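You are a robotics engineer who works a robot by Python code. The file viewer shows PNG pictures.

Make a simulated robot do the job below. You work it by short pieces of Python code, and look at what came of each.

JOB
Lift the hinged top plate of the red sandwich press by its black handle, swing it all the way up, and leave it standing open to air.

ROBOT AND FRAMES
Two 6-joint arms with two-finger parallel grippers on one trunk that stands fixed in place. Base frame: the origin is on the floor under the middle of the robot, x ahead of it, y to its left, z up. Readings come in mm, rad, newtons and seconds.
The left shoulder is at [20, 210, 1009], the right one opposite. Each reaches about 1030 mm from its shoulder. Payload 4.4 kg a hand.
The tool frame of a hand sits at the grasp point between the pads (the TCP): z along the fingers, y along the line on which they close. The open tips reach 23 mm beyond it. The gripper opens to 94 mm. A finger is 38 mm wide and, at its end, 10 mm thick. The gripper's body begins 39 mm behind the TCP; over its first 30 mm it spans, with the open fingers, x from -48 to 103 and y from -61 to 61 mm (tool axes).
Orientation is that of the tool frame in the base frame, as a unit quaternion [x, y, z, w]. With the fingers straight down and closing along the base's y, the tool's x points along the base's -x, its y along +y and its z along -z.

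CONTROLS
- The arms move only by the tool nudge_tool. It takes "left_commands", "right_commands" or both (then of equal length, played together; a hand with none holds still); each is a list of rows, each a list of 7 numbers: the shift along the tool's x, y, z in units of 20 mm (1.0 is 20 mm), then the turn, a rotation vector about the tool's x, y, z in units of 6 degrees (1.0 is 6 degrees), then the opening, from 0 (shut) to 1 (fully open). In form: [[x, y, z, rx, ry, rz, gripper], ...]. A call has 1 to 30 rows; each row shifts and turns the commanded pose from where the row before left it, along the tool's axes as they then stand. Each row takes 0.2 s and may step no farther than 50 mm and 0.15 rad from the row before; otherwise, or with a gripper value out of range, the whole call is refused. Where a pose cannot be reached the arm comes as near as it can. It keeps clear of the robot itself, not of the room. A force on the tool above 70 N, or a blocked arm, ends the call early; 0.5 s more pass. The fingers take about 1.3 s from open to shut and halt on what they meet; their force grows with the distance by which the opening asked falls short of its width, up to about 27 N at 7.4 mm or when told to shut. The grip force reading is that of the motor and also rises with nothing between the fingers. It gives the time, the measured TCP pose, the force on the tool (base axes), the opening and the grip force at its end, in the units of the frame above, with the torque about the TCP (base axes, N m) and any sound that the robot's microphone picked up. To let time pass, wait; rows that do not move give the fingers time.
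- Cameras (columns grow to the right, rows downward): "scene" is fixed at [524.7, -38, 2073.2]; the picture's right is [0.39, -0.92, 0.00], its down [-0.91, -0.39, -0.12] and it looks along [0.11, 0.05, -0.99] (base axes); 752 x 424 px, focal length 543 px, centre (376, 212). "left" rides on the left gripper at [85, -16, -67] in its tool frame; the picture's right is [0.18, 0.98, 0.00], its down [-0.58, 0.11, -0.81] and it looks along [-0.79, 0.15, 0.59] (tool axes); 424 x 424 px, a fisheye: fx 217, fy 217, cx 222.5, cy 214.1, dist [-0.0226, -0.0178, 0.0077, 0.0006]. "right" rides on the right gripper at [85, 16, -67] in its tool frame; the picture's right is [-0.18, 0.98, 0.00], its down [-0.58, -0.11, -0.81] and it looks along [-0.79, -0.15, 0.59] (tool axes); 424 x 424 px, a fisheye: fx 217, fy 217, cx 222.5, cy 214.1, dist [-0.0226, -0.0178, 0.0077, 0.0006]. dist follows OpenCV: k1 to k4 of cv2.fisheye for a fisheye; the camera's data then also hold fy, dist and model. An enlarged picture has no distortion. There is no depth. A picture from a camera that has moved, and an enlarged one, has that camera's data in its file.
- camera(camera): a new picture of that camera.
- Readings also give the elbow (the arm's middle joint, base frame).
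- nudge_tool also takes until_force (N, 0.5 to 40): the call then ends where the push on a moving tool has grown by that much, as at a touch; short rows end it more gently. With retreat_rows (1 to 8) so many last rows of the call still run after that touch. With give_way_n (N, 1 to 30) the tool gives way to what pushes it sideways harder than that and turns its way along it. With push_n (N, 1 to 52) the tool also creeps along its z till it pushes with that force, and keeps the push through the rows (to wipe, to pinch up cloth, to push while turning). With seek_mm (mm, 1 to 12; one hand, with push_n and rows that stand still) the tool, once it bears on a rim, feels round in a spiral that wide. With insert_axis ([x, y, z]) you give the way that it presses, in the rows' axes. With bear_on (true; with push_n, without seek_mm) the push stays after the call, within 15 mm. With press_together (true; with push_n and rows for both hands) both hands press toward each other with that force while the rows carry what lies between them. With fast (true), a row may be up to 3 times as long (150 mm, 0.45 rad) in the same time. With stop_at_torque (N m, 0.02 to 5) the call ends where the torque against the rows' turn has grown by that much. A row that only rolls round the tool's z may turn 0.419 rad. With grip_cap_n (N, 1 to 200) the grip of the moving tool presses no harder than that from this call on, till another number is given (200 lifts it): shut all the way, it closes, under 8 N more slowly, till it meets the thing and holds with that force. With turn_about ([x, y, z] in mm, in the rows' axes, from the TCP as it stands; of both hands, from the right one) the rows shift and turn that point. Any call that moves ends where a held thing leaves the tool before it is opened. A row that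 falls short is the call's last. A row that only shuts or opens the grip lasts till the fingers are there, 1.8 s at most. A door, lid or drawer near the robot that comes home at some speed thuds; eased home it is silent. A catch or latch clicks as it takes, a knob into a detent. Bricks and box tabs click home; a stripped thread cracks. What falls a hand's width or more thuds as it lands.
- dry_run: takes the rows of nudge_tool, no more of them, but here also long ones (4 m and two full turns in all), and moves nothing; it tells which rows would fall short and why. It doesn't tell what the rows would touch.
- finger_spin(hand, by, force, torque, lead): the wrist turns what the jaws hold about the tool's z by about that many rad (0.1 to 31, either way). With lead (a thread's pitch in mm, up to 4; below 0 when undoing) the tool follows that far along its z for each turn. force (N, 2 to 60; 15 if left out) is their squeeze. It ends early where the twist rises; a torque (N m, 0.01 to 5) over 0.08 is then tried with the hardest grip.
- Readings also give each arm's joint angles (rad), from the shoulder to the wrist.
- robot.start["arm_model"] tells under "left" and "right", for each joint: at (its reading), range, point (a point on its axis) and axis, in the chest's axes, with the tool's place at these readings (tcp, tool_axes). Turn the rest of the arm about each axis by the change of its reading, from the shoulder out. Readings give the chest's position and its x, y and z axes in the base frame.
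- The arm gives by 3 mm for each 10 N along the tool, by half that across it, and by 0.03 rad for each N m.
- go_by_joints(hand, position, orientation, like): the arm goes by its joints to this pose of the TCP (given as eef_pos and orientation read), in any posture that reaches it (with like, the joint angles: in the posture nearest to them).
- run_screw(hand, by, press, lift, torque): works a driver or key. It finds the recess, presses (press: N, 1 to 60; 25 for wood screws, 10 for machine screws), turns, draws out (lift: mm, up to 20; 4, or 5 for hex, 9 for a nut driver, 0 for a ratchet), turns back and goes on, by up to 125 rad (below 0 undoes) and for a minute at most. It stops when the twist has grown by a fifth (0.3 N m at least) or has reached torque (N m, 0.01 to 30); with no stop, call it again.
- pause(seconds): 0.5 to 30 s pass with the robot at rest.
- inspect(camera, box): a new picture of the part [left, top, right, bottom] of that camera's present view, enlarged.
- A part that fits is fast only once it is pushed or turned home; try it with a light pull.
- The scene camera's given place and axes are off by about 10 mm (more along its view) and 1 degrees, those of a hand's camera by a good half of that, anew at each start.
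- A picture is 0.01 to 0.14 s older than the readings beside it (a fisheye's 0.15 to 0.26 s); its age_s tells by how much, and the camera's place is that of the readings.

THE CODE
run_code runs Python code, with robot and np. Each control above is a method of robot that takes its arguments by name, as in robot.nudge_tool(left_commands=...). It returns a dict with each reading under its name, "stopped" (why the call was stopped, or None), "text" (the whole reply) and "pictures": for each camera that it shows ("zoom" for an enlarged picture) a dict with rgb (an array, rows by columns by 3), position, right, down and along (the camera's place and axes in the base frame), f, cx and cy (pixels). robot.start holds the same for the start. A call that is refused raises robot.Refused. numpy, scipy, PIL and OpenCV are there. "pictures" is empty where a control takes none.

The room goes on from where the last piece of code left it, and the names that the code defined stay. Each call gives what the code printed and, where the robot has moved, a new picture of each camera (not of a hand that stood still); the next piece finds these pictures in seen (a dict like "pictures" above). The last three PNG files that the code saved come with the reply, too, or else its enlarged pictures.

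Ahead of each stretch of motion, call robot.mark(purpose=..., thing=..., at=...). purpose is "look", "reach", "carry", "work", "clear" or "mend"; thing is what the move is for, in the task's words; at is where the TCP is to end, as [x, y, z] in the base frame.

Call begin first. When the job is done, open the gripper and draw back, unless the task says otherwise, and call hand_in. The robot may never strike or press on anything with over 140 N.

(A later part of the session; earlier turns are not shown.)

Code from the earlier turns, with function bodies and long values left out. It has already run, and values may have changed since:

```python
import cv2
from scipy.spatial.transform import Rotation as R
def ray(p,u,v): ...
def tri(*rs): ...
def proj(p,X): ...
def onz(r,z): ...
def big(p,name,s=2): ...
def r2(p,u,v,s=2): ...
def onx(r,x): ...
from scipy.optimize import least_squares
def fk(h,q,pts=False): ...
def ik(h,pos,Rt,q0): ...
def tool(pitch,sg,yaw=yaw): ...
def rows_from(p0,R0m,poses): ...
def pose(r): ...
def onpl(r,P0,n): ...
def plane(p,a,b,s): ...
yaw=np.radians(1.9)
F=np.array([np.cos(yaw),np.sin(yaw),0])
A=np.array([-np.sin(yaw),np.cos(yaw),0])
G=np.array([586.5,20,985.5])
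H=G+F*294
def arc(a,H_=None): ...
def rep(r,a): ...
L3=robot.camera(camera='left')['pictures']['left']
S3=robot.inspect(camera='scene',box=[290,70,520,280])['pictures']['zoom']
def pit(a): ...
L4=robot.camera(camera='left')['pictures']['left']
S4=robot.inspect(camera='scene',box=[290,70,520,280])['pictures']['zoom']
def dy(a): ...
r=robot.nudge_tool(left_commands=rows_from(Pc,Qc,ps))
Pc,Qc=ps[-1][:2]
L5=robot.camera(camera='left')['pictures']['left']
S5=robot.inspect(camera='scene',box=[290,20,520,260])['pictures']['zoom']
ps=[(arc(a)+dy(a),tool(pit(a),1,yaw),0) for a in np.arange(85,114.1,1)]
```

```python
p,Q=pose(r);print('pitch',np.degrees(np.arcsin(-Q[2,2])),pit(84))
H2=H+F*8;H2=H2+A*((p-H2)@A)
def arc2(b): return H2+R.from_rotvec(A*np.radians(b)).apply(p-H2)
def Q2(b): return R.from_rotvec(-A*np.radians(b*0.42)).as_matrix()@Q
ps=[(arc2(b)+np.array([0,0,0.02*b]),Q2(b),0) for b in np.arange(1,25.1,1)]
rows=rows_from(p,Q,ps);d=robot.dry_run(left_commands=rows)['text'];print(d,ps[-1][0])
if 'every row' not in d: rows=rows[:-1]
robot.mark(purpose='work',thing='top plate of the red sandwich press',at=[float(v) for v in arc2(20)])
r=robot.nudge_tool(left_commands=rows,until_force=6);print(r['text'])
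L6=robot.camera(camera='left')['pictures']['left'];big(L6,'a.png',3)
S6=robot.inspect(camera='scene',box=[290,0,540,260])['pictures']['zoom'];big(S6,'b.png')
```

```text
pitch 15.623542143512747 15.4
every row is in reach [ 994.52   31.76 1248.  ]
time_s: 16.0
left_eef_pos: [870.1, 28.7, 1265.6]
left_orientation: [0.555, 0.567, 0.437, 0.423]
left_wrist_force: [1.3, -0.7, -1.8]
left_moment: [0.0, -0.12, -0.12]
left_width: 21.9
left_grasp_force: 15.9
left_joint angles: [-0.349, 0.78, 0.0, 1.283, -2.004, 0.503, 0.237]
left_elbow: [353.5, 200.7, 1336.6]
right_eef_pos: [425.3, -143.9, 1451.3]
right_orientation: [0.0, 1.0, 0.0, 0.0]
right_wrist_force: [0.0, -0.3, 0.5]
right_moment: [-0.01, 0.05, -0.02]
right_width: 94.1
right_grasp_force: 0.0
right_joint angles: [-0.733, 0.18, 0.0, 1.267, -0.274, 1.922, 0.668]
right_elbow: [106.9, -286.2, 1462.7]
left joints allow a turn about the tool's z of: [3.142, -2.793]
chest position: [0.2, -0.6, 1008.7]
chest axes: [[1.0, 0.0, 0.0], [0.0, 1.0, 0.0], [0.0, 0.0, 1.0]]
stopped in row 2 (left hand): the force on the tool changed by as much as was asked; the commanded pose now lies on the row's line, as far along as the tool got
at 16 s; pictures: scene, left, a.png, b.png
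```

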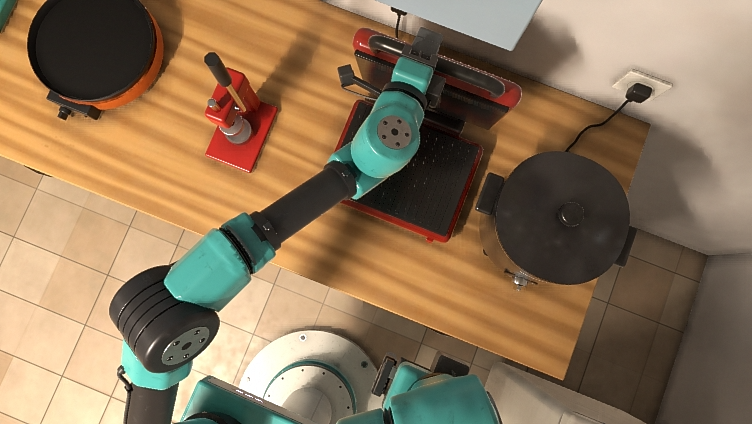

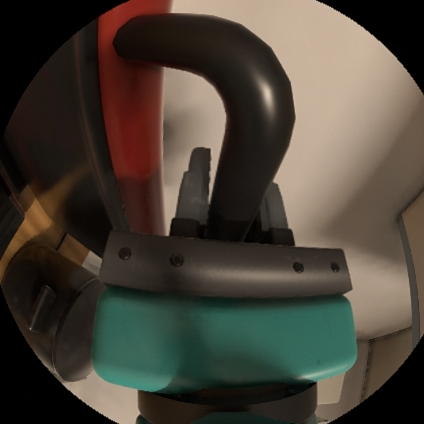

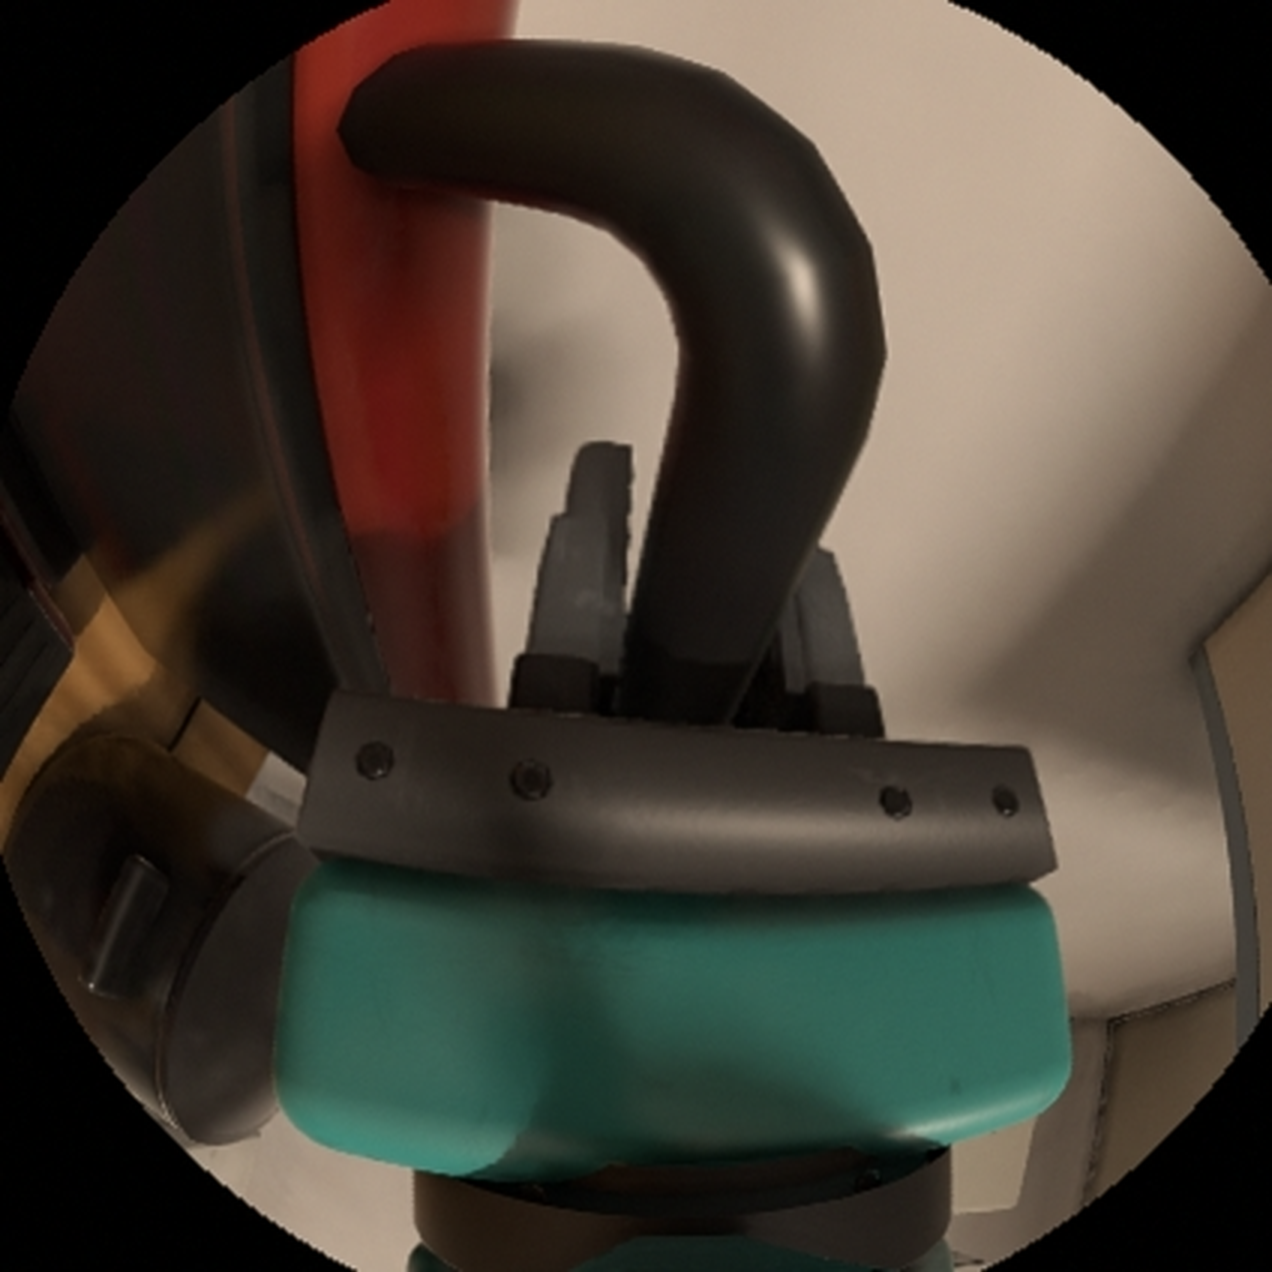

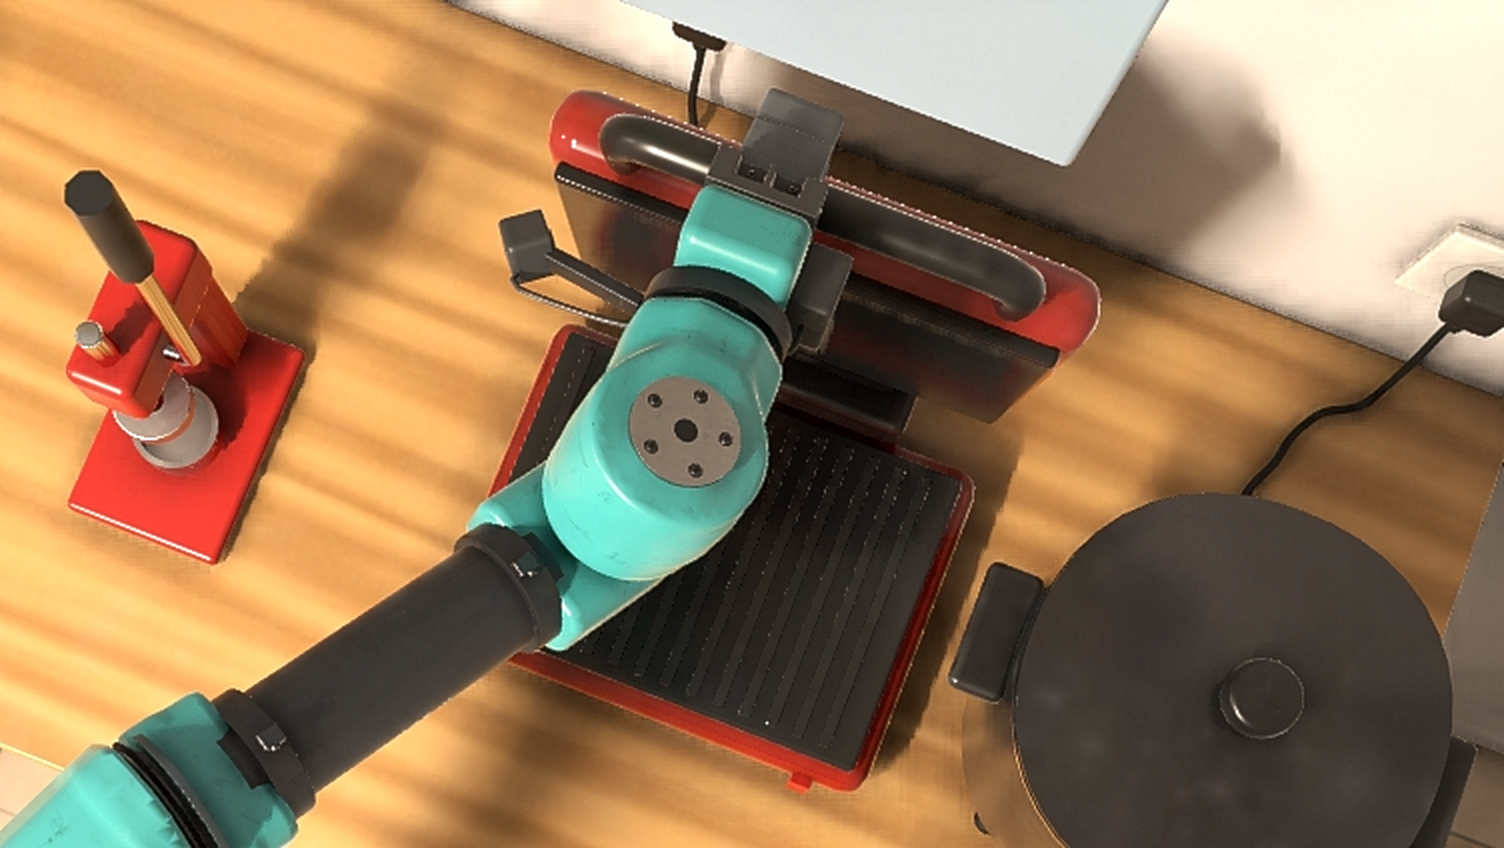

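```python
p,Q=pose(r)
H2=H+F*6;H2=H2+A*((p-H2)@A)
ps=[(arc2(b),Q2(b),0) for b in np.arange(1,14.1,1)]
r=robot.nudge_tool(left_commands=rows_from(p,Q,ps),until_force=9);print(r['text'],ps[-1][0])
L7=robot.camera(camera='left')['pictures']['left'];big(L7,'a.png',3)
S7=robot.inspect(camera='scene',box=[290,0,540,260])['pictures']['zoom'];big(S7,'b.png')
```

```text
time_s: 19.2
left_eef_pos: [925.4, 29.9, 1267.6]
left_orientation: [0.54, 0.55, 0.457, 0.444]
left_wrist_force: [1.7, -0.6, 3.1]
left_moment: [0.0, 0.0, -0.29]
left_width: 21.9
left_grasp_force: 15.8
left_joint angles: [-0.319, 0.923, 0.0, 1.025, -1.995, 0.442, 0.175]
left_elbow: [395.8, 179.5, 1284.9]
right_eef_pos: [425.2, -144.0, 1451.4]
right_orientation: [0.0, 1.0, 0.0, 0.0]
right_wrist_force: [0.2, -0.6, 0.2]
right_moment: [0.01, -0.02, -0.01]
right_width: 94.1
right_grasp_force: 0.0
right_joint angles: [-0.733, 0.18, 0.0, 1.267, -0.274, 1.922, 0.668]
right_elbow: [109.5, -286.3, 1462.8]
left joints allow a turn about the tool's z of: [3.142, -2.793]
chest position: [0.2, -0.6, 1008.7]
chest axes: [[1.0, 0.0, 0.0], [0.0, 1.0, 0.0], [0.0, 0.0, 1.0]]
stopped in row 13 (left hand): the force on the tool changed by as much as was asked; the commanded pose now lies on the row's line, as far along as the tool got [ 942.78   31.11 1260.67]
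at 19 s; pictures: scene, left, a.png, b.png
```

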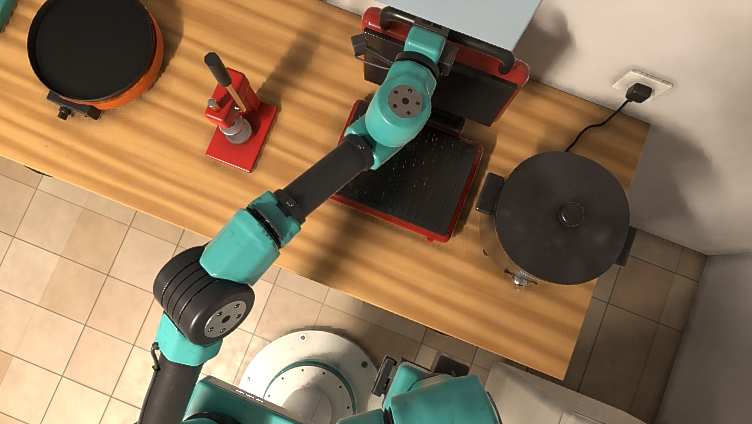

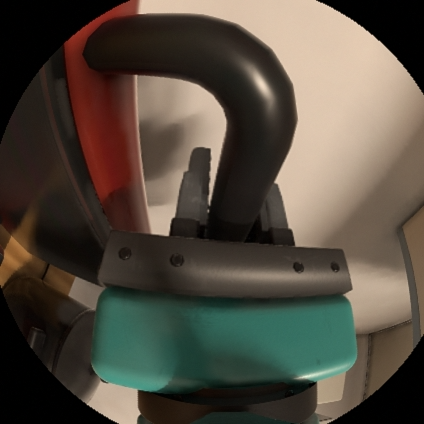

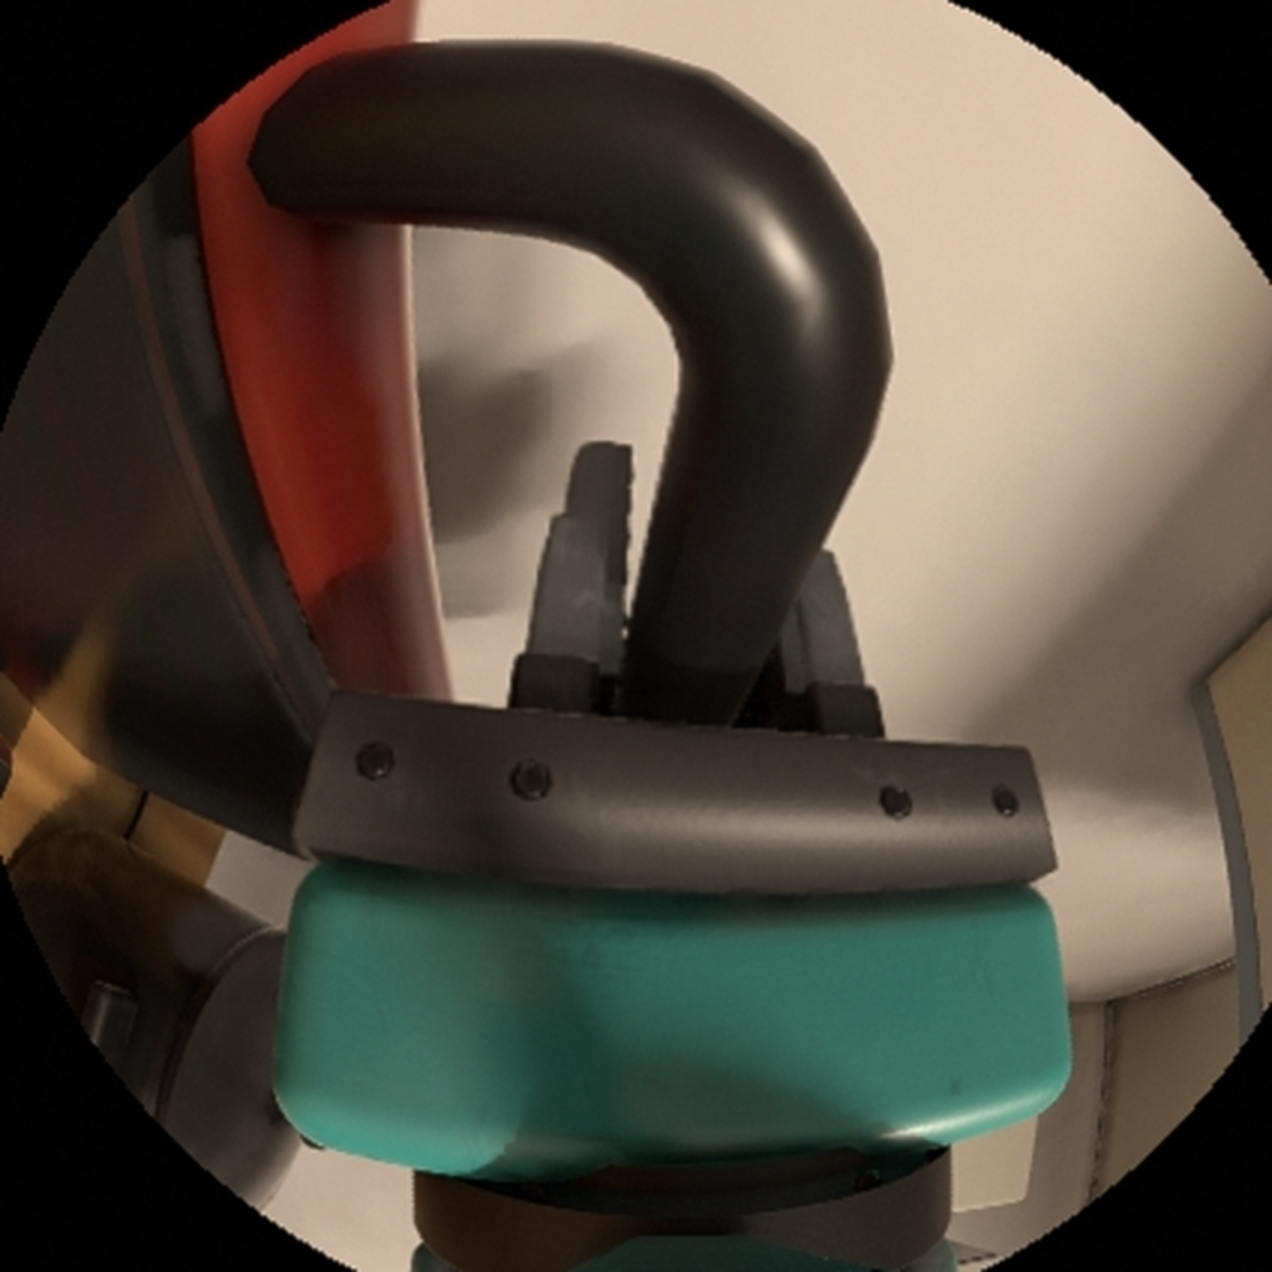

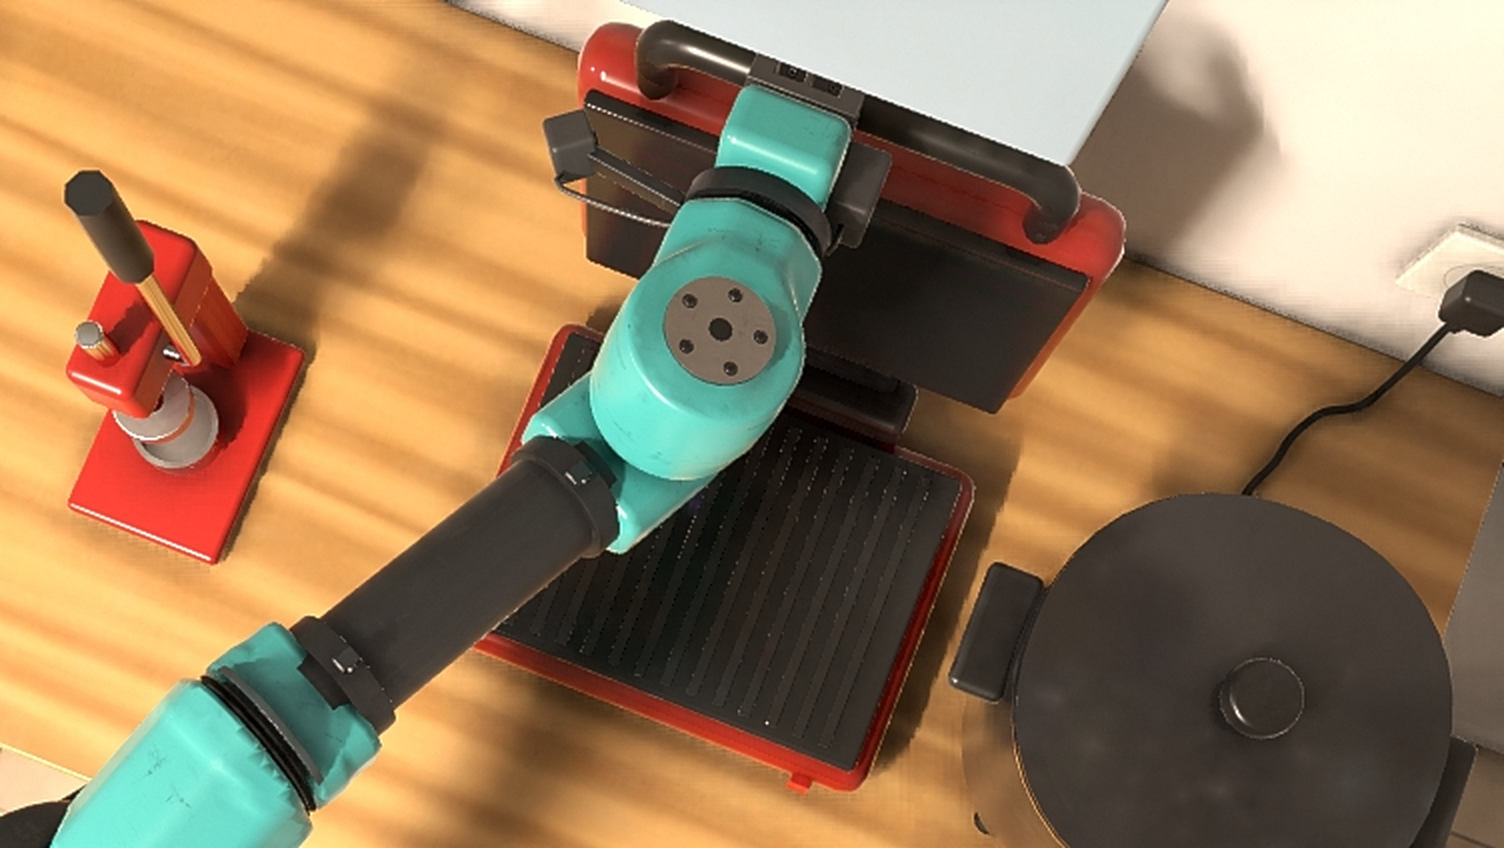

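```python
def bar_in_tool(Lp,r_,pts):
    # silhouette rays -> bar axis (along tool x) in tool y,z
    p_,Q_=r_
    def f(v):
        o=[]
        for q in pts:
            c,d=r2(Lp,*q,3);c=Q_.T@(c-p_);d=Q_.T@d
            d2=d[1:]/np.linalg.norm(d[1:]);w=v-c[1:]
            o.append(abs(w[0]*d2[1]-w[1]*d2[0])-10.8)
        return o
    return least_squares(f,[0,0]).x
pp=pose(r)
for n,pts in [('0',[(650,470),(812,470),(640,520),(788,520)]),('25',[(655,470),(815,470),(644,520),(792,520)]),('60',[(655,470),(830,470),(646,520),(808,520)]),('84',[(658,470),(848,470),(650,520),(827,520)]),('95',[(660,470),(860,470),(650,520),(837,520)])]:
    print(n,bar_in_tool(L7,pp,pts))
```

```text
0 [3.6 6.7]
25 [4.33 7.26]
60 [3.73 1.17]
84 [ 3.52 -4.09]
95 [ 3.24 -7.14]
at 19 s; pictures: none, as the robot has not moved
```

```python
D=np.array([[585.7,984.7,16,6.7],[620.4,1107.4,20,7.2],[749.5,1233.4,20,1.2],[866.1,1266.1,15.6,-4.1],[870.1,1265.6,15,-4.1],[925.4,1267.6,10.8,-7.1]])
for k in(0,.5,1):
    X=D[:,0]+k*D[:,3]*np.cos(np.radians(D[:,2]));Z=D[:,1]-k*D[:,3]*np.sin(np.radians(D[:,2]))
    s=least_squares(lambda v:np.hypot(X-v[0],Z-v[1])-v[2],[885,967,300]);print(k,s.x,s.fun,np.degrees(np.arctan2(Z-s.x[1],s.x[0]-X)))
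z=robot.inspect(camera='left',box=[60,120,320,300])
```

```text
0 [891.17 960.89 306.95] [-0.55  0.92  0.19 -0.71 -1.51  1.66] [ 4.46 28.42 62.53 85.3  86.04 96.37]
0.5 [894.02 962.52 305.96] [-0.12  0.08  0.61 -0.37 -1.25  1.05] [ 3.98 27.99 61.99 84.39 85.12 95.21]
1 [897.1  963.99 305.25] [ 0.29 -0.74  1.04 -0.03 -1.    0.44] [ 3.54 27.57 61.43 83.43 84.16 94.  ]
at 19 s; pictures: 039_zoom.png
```

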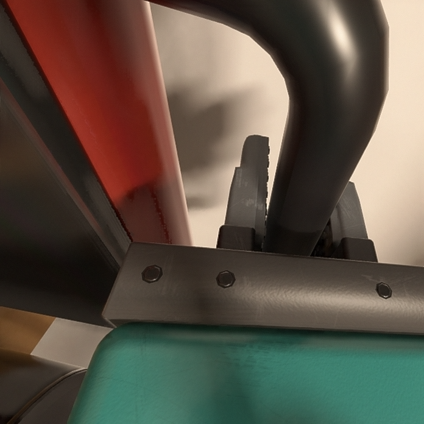

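```python
p,Q=pose(r)
H2=np.array([906,p[1],963.]);H2=H2+A*((p-H2)@A)
def Q2(b): return R.from_rotvec(-A*np.radians(b*0.25)).as_matrix()@Q
ps=[(arc2(b),Q2(b),0) for b in np.arange(1,13.1,1)]
rows=rows_from(p,Q,ps);d=robot.dry_run(left_commands=rows)['text'];print(d,ps[-1][0])
if 'every row' not in d: rows=rows[:-2]
r=robot.nudge_tool(left_commands=rows,until_force=9);print(r['text'])
print(np.array([q[0] for q in ps]))
L8=robot.camera(camera='left')['pictures']['left'];big(L8,'a.png',3)
S8=robot.inspect(camera='scene',box=[290,0,540,260])['pictures']['zoom'];big(S8,'b.png')
```

```text
left hand would fall short: row 13 (row 13: the arm is stretched; short by 5.0 mm and 0.0 rad; no clear posture reaches the last pose from here) [ 993.39   32.16 1255.43]
time_s: 21.1
left_eef_pos: [952.4, 30.3, 1265.4]
left_orientation: [0.534, 0.543, 0.464, 0.452]
left_wrist_force: [2.8, -3.8, 5.2]
left_moment: [-0.05, -0.04, -0.16]
left_width: 21.9
left_grasp_force: 15.9
left_joint angles: [-0.311, 1.009, 0.0, 0.867, -1.929, 0.412, 0.087]
left_elbow: [417.2, 164.0, 1253.7]
right_eef_pos: [425.3, -144.0, 1451.3]
right_orientation: [0.0, 1.0, 0.0, 0.0]
right_wrist_force: [0.0, 0.1, 0.8]
right_moment: [0.0, -0.02, 0.03]
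right_width: 94.1
right_grasp_force: 0.0
right_joint angles: [-0.733, 0.18, 0.0, 1.267, -0.274, 1.922, 0.668]
right_elbow: [109.5, -286.3, 1462.8]
left joints allow a turn about the tool's z of: [3.142, -2.793]
chest position: [0.2, -0.7, 1008.7]
chest axes: [[1.0, 0.0, 0.0], [0.0, 1.0, 0.0001], [0.0, -0.0001, 1.0]]
stopped in row 7 (left hand): the force on the tool changed by as much as was asked; the commanded pose now lies on the row's line, as far along as the tool got
[[ 930.71   30.08 1267.22]
 [ 936.01   30.25 1266.74]
 [ 941.31   30.43 1266.17]
 [ 946.59   30.6  1265.51]
 [ 951.86   30.78 1264.75]
 [ 957.12   30.95 1263.9 ]
 [ 962.36   31.13 1262.97]
 [ 967.58   31.3  1261.94]
 [ 972.79   31.47 1260.82]
 [ 977.97   31.64 1259.61]
 [ 983.13   31.82 1258.3 ]
 [ 988.27   31.99 1256.91]
 [ 993.39   32.16 1255.43]]
at 21 s; pictures: scene, left, a.png, b.png
```

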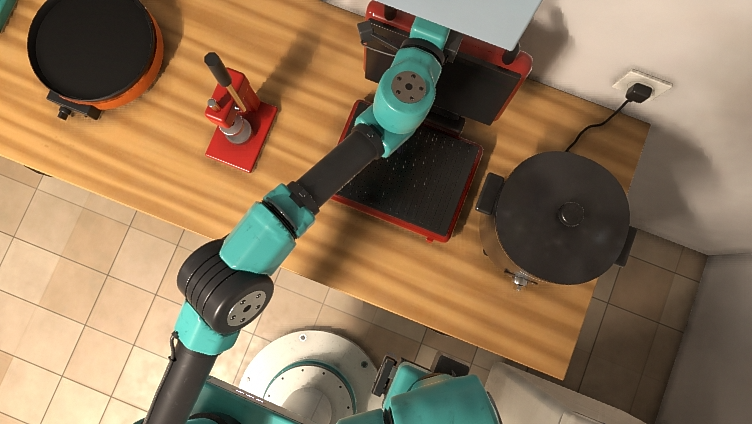

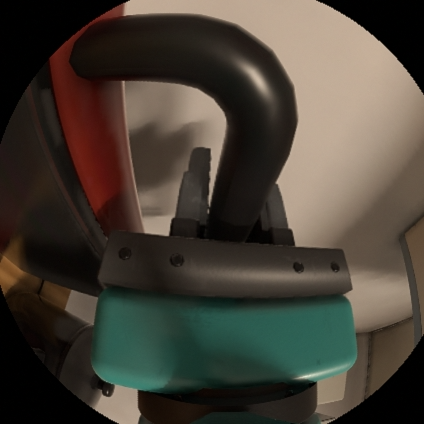

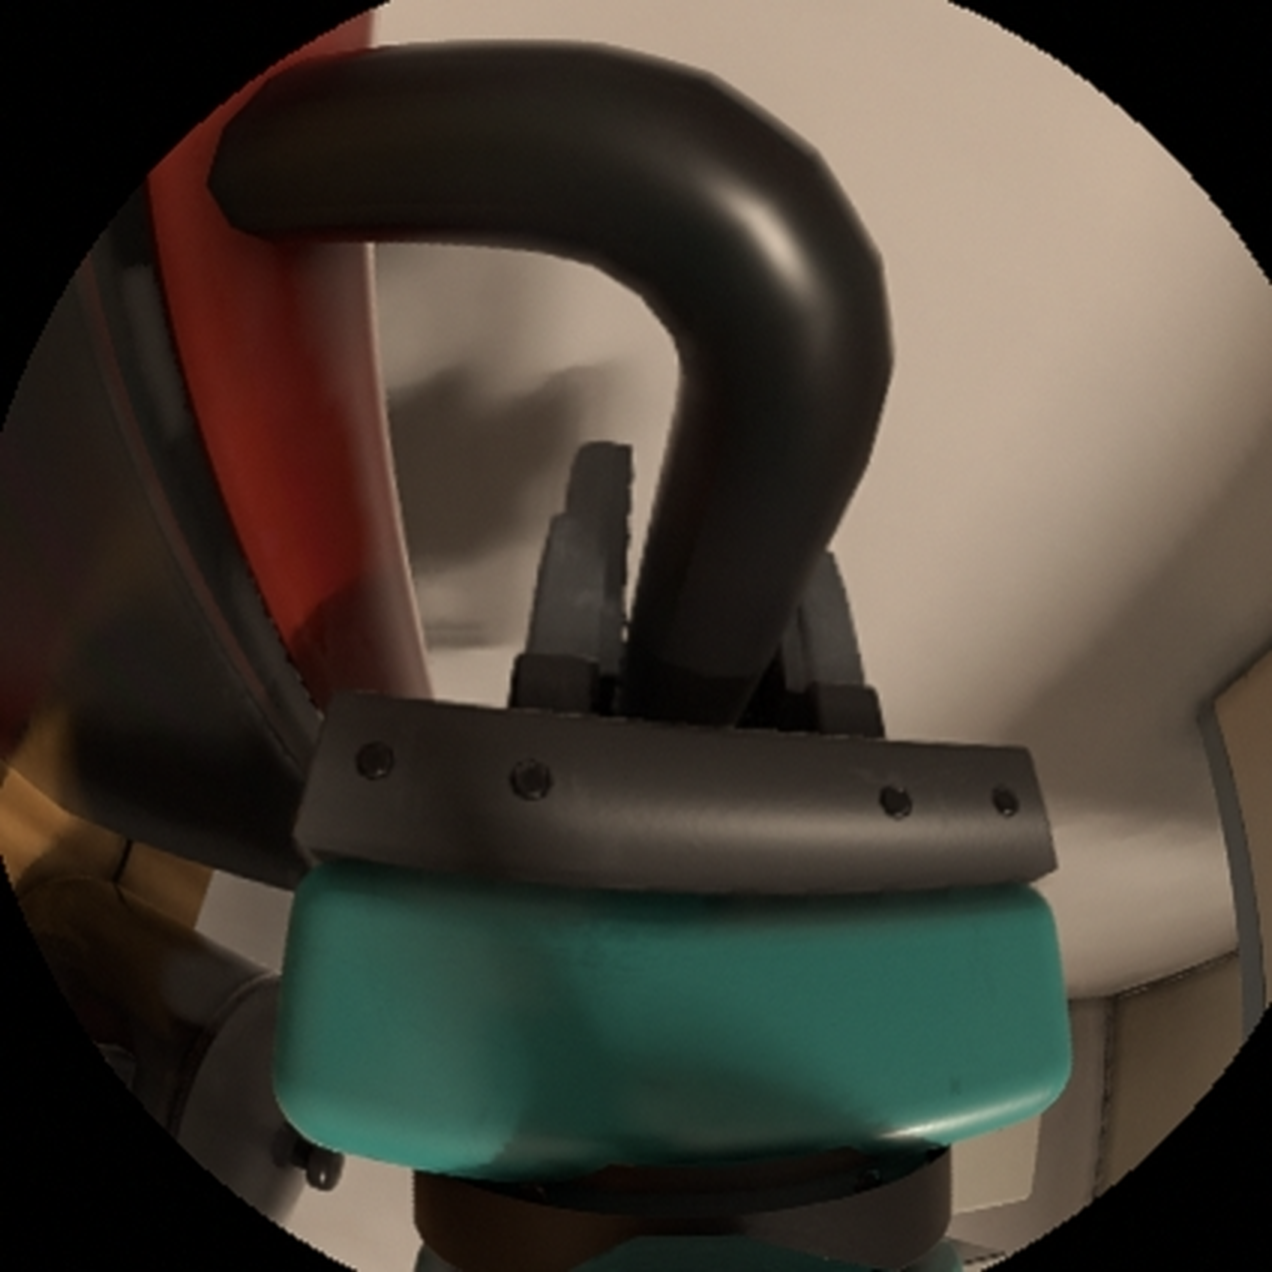

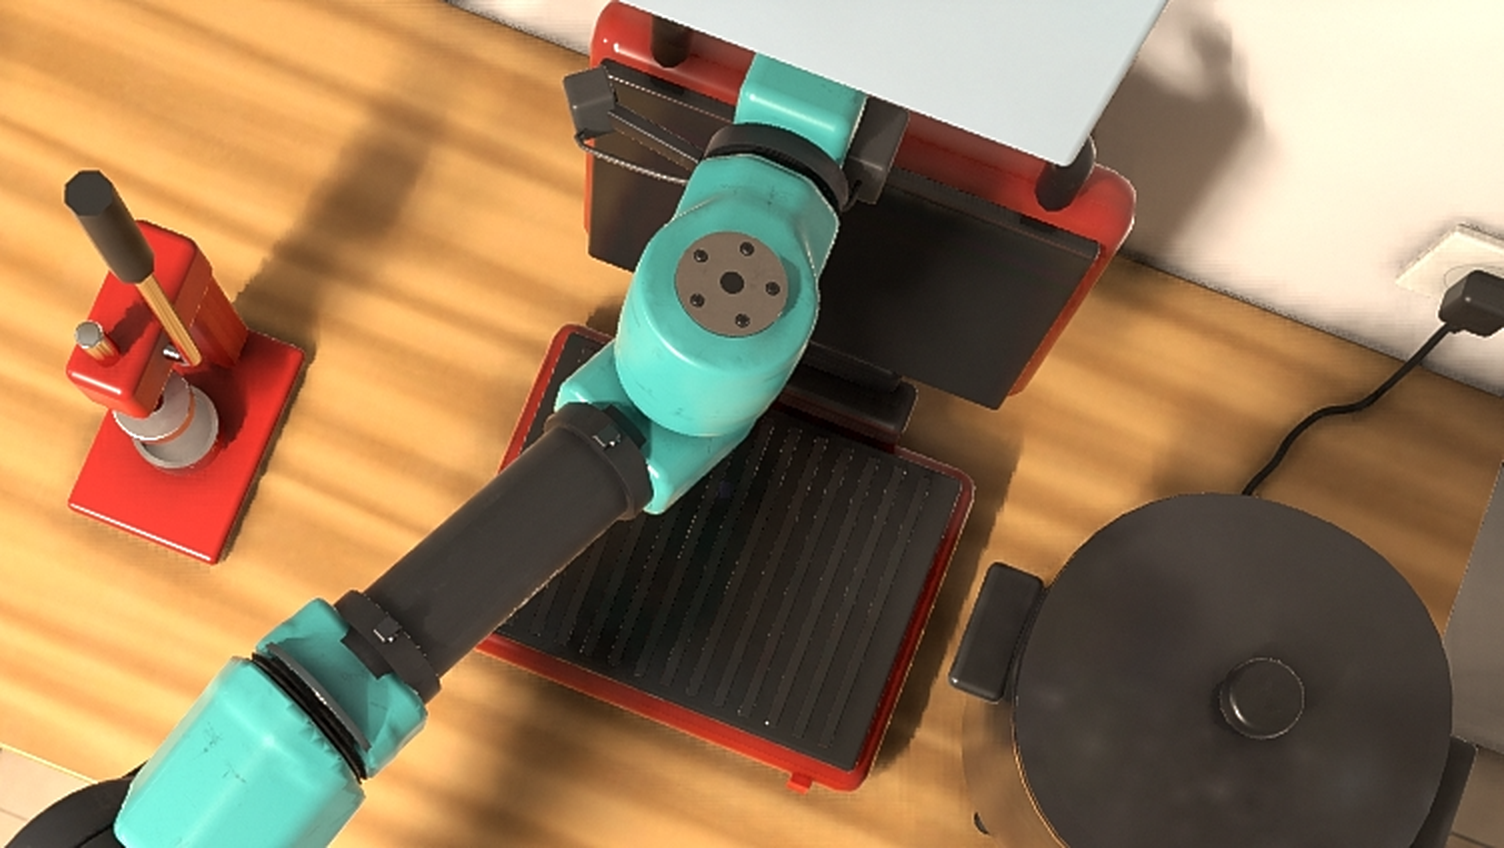

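```python
p,Q=pose(r)
H2=np.array([908,p[1],963.]);H2=H2+A*((p-H2)@A)
ps=[(arc2(b)-A*0.1*b,Q2(b),0) for b in np.arange(.4,6.01,.4)]
rows=rows_from(p,Q,ps);d=robot.dry_run(left_commands=rows)['text'];print(d,ps[-1][0])
r=robot.nudge_tool(left_commands=rows,until_force=12);print(r['text'])
print(np.array([q[0] for q in ps]))
L9=robot.camera(camera='left')['pictures']['left'];big(L9,'a.png',3)
S9=robot.inspect(camera='scene',box=[290,0,540,260])['pictures']['zoom'];big(S9,'b.png')
```

```text
every row is in reach [ 983.77   30.74 1259.1 ]
time_s: 24.6
left_eef_pos: [981.2, 32.1, 1257.6]
left_orientation: [0.527, 0.537, 0.472, 0.46]
left_wrist_force: [-0.5, -2.8, 5.9]
left_moment: [0.16, 0.28, -0.12]
left_width: 21.9
left_grasp_force: 16.1
left_joint angles: [-0.316, 1.162, 0.0, 0.579, -1.686, 0.384, -0.187]
left_elbow: [445.0, 132.9, 1196.7]
right_eef_pos: [425.2, -143.9, 1451.4]
right_orientation: [0.0, 1.0, 0.0, 0.0]
right_wrist_force: [0.7, 0.1, 1.0]
right_moment: [-0.02, 0.03, -0.01]
right_width: 94.1
right_grasp_force: 0.1
right_joint angles: [-0.733, 0.18, 0.0, 1.267, -0.274, 1.922, 0.668]
right_elbow: [110.6, -287.7, 1465.7]
left joints allow a turn about the tool's z of: [2.793, -3.142]
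chest position: [0.1, -0.7, 1008.7]
chest axes: [[1.0, 0.0002, 0.0001], [-0.0002, 1.0, 0.0001], [-0.0001, -0.0001, 1.0]]
[[ 954.51   30.33 1265.08]
 [ 956.62   30.36 1264.75]
 [ 958.72   30.39 1264.4 ]
 [ 960.83   30.42 1264.04]
 [ 962.93   30.45 1263.67]
 [ 965.03   30.48 1263.28]
 [ 967.12   30.51 1262.87]
 [ 969.21   30.54 1262.45]
 [ 971.3    30.57 1262.02]
 [ 973.39   30.6  1261.57]
 [ 975.47   30.63 1261.1 ]
 [ 977.55   30.65 1260.63]
 [ 979.63   30.68 1260.13]
 [ 981.7    30.71 1259.63]
 [ 983.77   30.74 1259.1 ]]
at 25 s; pictures: scene, left, a.png, b.png
```

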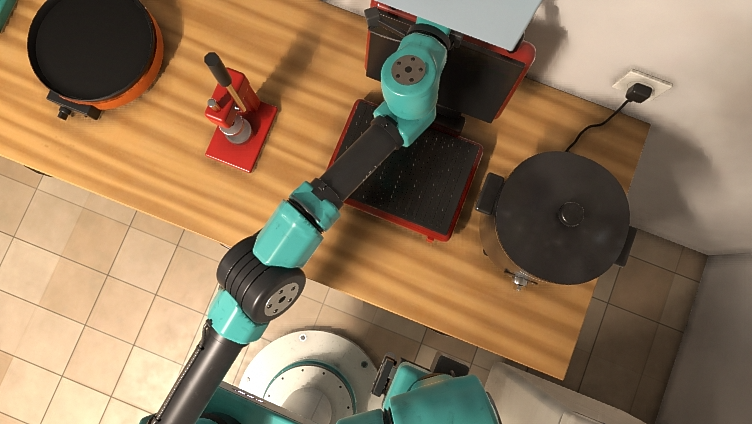

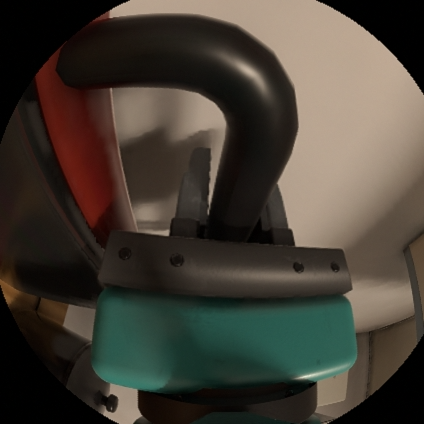

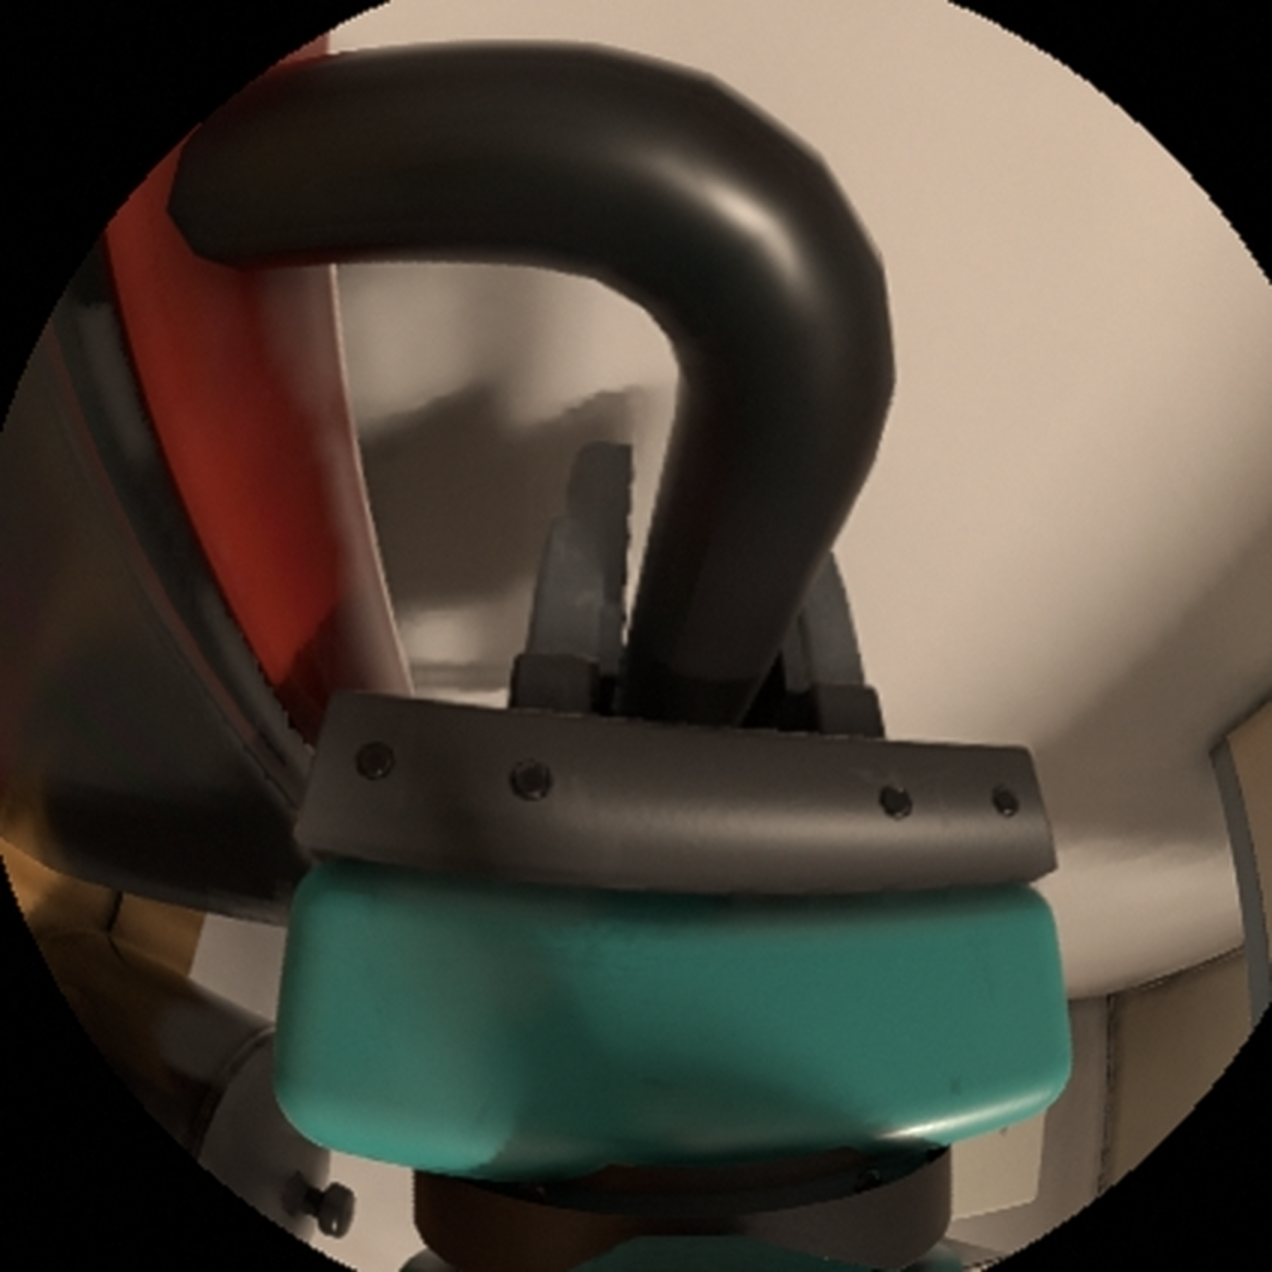

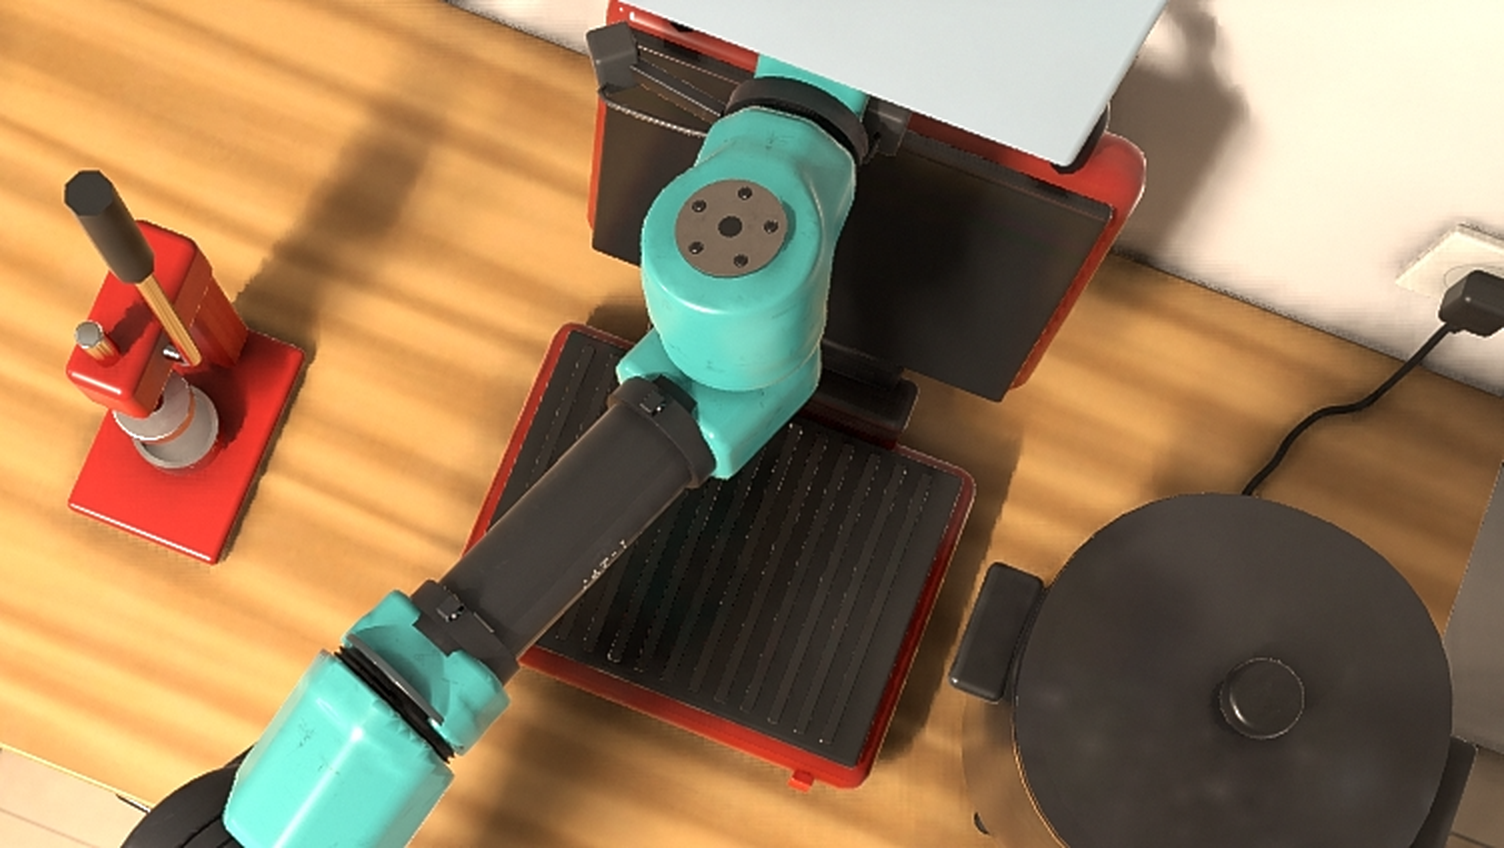

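```python
def shift(a,b,box):
    l,t,r_,bo=box
    ga=cv2.cvtColor(a['rgb'],cv2.COLOR_RGB2GRAY).astype(np.float32)[t:bo,l:r_];gb=cv2.cvtColor(b['rgb'],cv2.COLOR_RGB2GRAY).astype(np.float32)[t:bo,l:r_]
    W=np.eye(2,3,dtype=np.float32)
    cc,W=cv2.findTransformECC(ga,gb,W,cv2.MOTION_TRANSLATION,(3,200,1e-6),None,3)
    return W[:,2].round(2),round(cc,3)
for n,b in [('front R',(385,370,445,405)),('back R',(455,222,495,262)),('back L',(268,155,298,180)),('urn',(470,275,530,355))]:
    print(n,shift(S6,S7,b),shift(S7,S8,b),shift(S8,S9,b))
for X in([648,-135,945],[865,-130,945]):
    X=np.array(X,float);pv=np.array([845,0,900.])
    print(proj(S9,X),proj(S9,pv+R.from_rotvec(A*np.radians(1)).apply(X-pv))-proj(S9,X))
```

```text
front R (array([0.01, 0.02], dtype=float32), 1.0) (array([-0.02, -0.02], dtype=float32), 1.0) (array([ 1.04, -1.3 ], dtype=float32), 0.992)
back R (array([-0.02,  0.12], dtype=float32), 0.972) (array([-0.03,  0.02], dtype=float32), 0.988) (array([ 0.34, -0.82], dtype=float32), 0.938)
back L (array([ 0.14, -0.16], dtype=float32), 0.986) (array([-0.11, -0.28], dtype=float32), 0.97) (array([ 0.39, -0.63], dtype=float32), 0.976)
urn (array([-0.  ,  0.01], dtype=float32), 1.0) (array([0.  , 0.01], dtype=float32), 1.0) (array([0.5 , 0.28], dtype=float32), 0.972)
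[420.35 391.97] [ 0.56 -0.78]
[480.25 237.56] [ 0.17 -0.5 ]
at 25 s; pictures: none, as the robot has not moved
```

```python
print('static',shift(S8,S9,(30,130,150,280)),shift(S8,S9,(600,320,665,380)))
p,Q=pose(r);pv=np.array([845,p[1]-4.5,900.])
ps=[(pv+R.from_rotvec(-A*np.radians(1.7*s)).apply(p-pv),Q,0) for s in (.15,.35,.55,.72,.87,1)]
robot.mark(purpose='mend',thing='red sandwich press',at=[float(v) for v in ps[-1][0]])
r=robot.nudge_tool(left_commands=rows_from(p,Q,ps));print(r['text'],ps[-1][0])
S10=robot.inspect(camera='scene',box=[290,0,540,260])['pictures']['zoom']
for n,b in [('front R',(385,370,445,405)),('back R',(455,222,495,262))]: print(n,shift(S8,S10,b))
```

```text
static (array([-0.01, -0.01], dtype=float32), 1.0) (array([-0.01, -0.03], dtype=float32), 0.998)
time_s: 25.9
left_eef_pos: [973.2, 31.8, 1260.0]
left_orientation: [0.524, 0.537, 0.476, 0.459]
left_wrist_force: [0.6, -0.6, 5.5]
left_moment: [0.02, -0.02, -0.14]
left_width: 21.9
left_grasp_force: 16.2
left_joint angles: [-0.305, 1.103, 0.0, 0.7, -1.857, 0.391, -0.007]
left_elbow: [439.2, 145.1, 1217.1]
right_eef_pos: [425.1, -144.0, 1451.4]
right_orientation: [0.0, 1.0, 0.0, 0.0]
right_wrist_force: [0.4, -0.1, 0.3]
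right_moment: [0.0, 0.03, -0.01]
right_width: 94.1
right_grasp_force: 0.0
right_joint angles: [-0.733, 0.18, 0.0, 1.267, -0.274, 1.922, 0.668]
right_elbow: [113.6, -288.1, 1458.8]
left joints allow a turn about the tool's z of: [2.967, -2.967]
chest position: [0.1, -0.7, 1008.7]
chest axes: [[1.0, 0.0, 0.0001], [0.0, 1.0, 0.0], [-0.0001, 0.0, 1.0]] [ 970.54   31.75 1261.49]
front R (array([ 0.4 , -0.47], dtype=float32), 0.986)
back R (array([ 0.11, -0.25], dtype=float32), 0.955)
at 26 s; pictures: scene, left, 051_zoom.png
```

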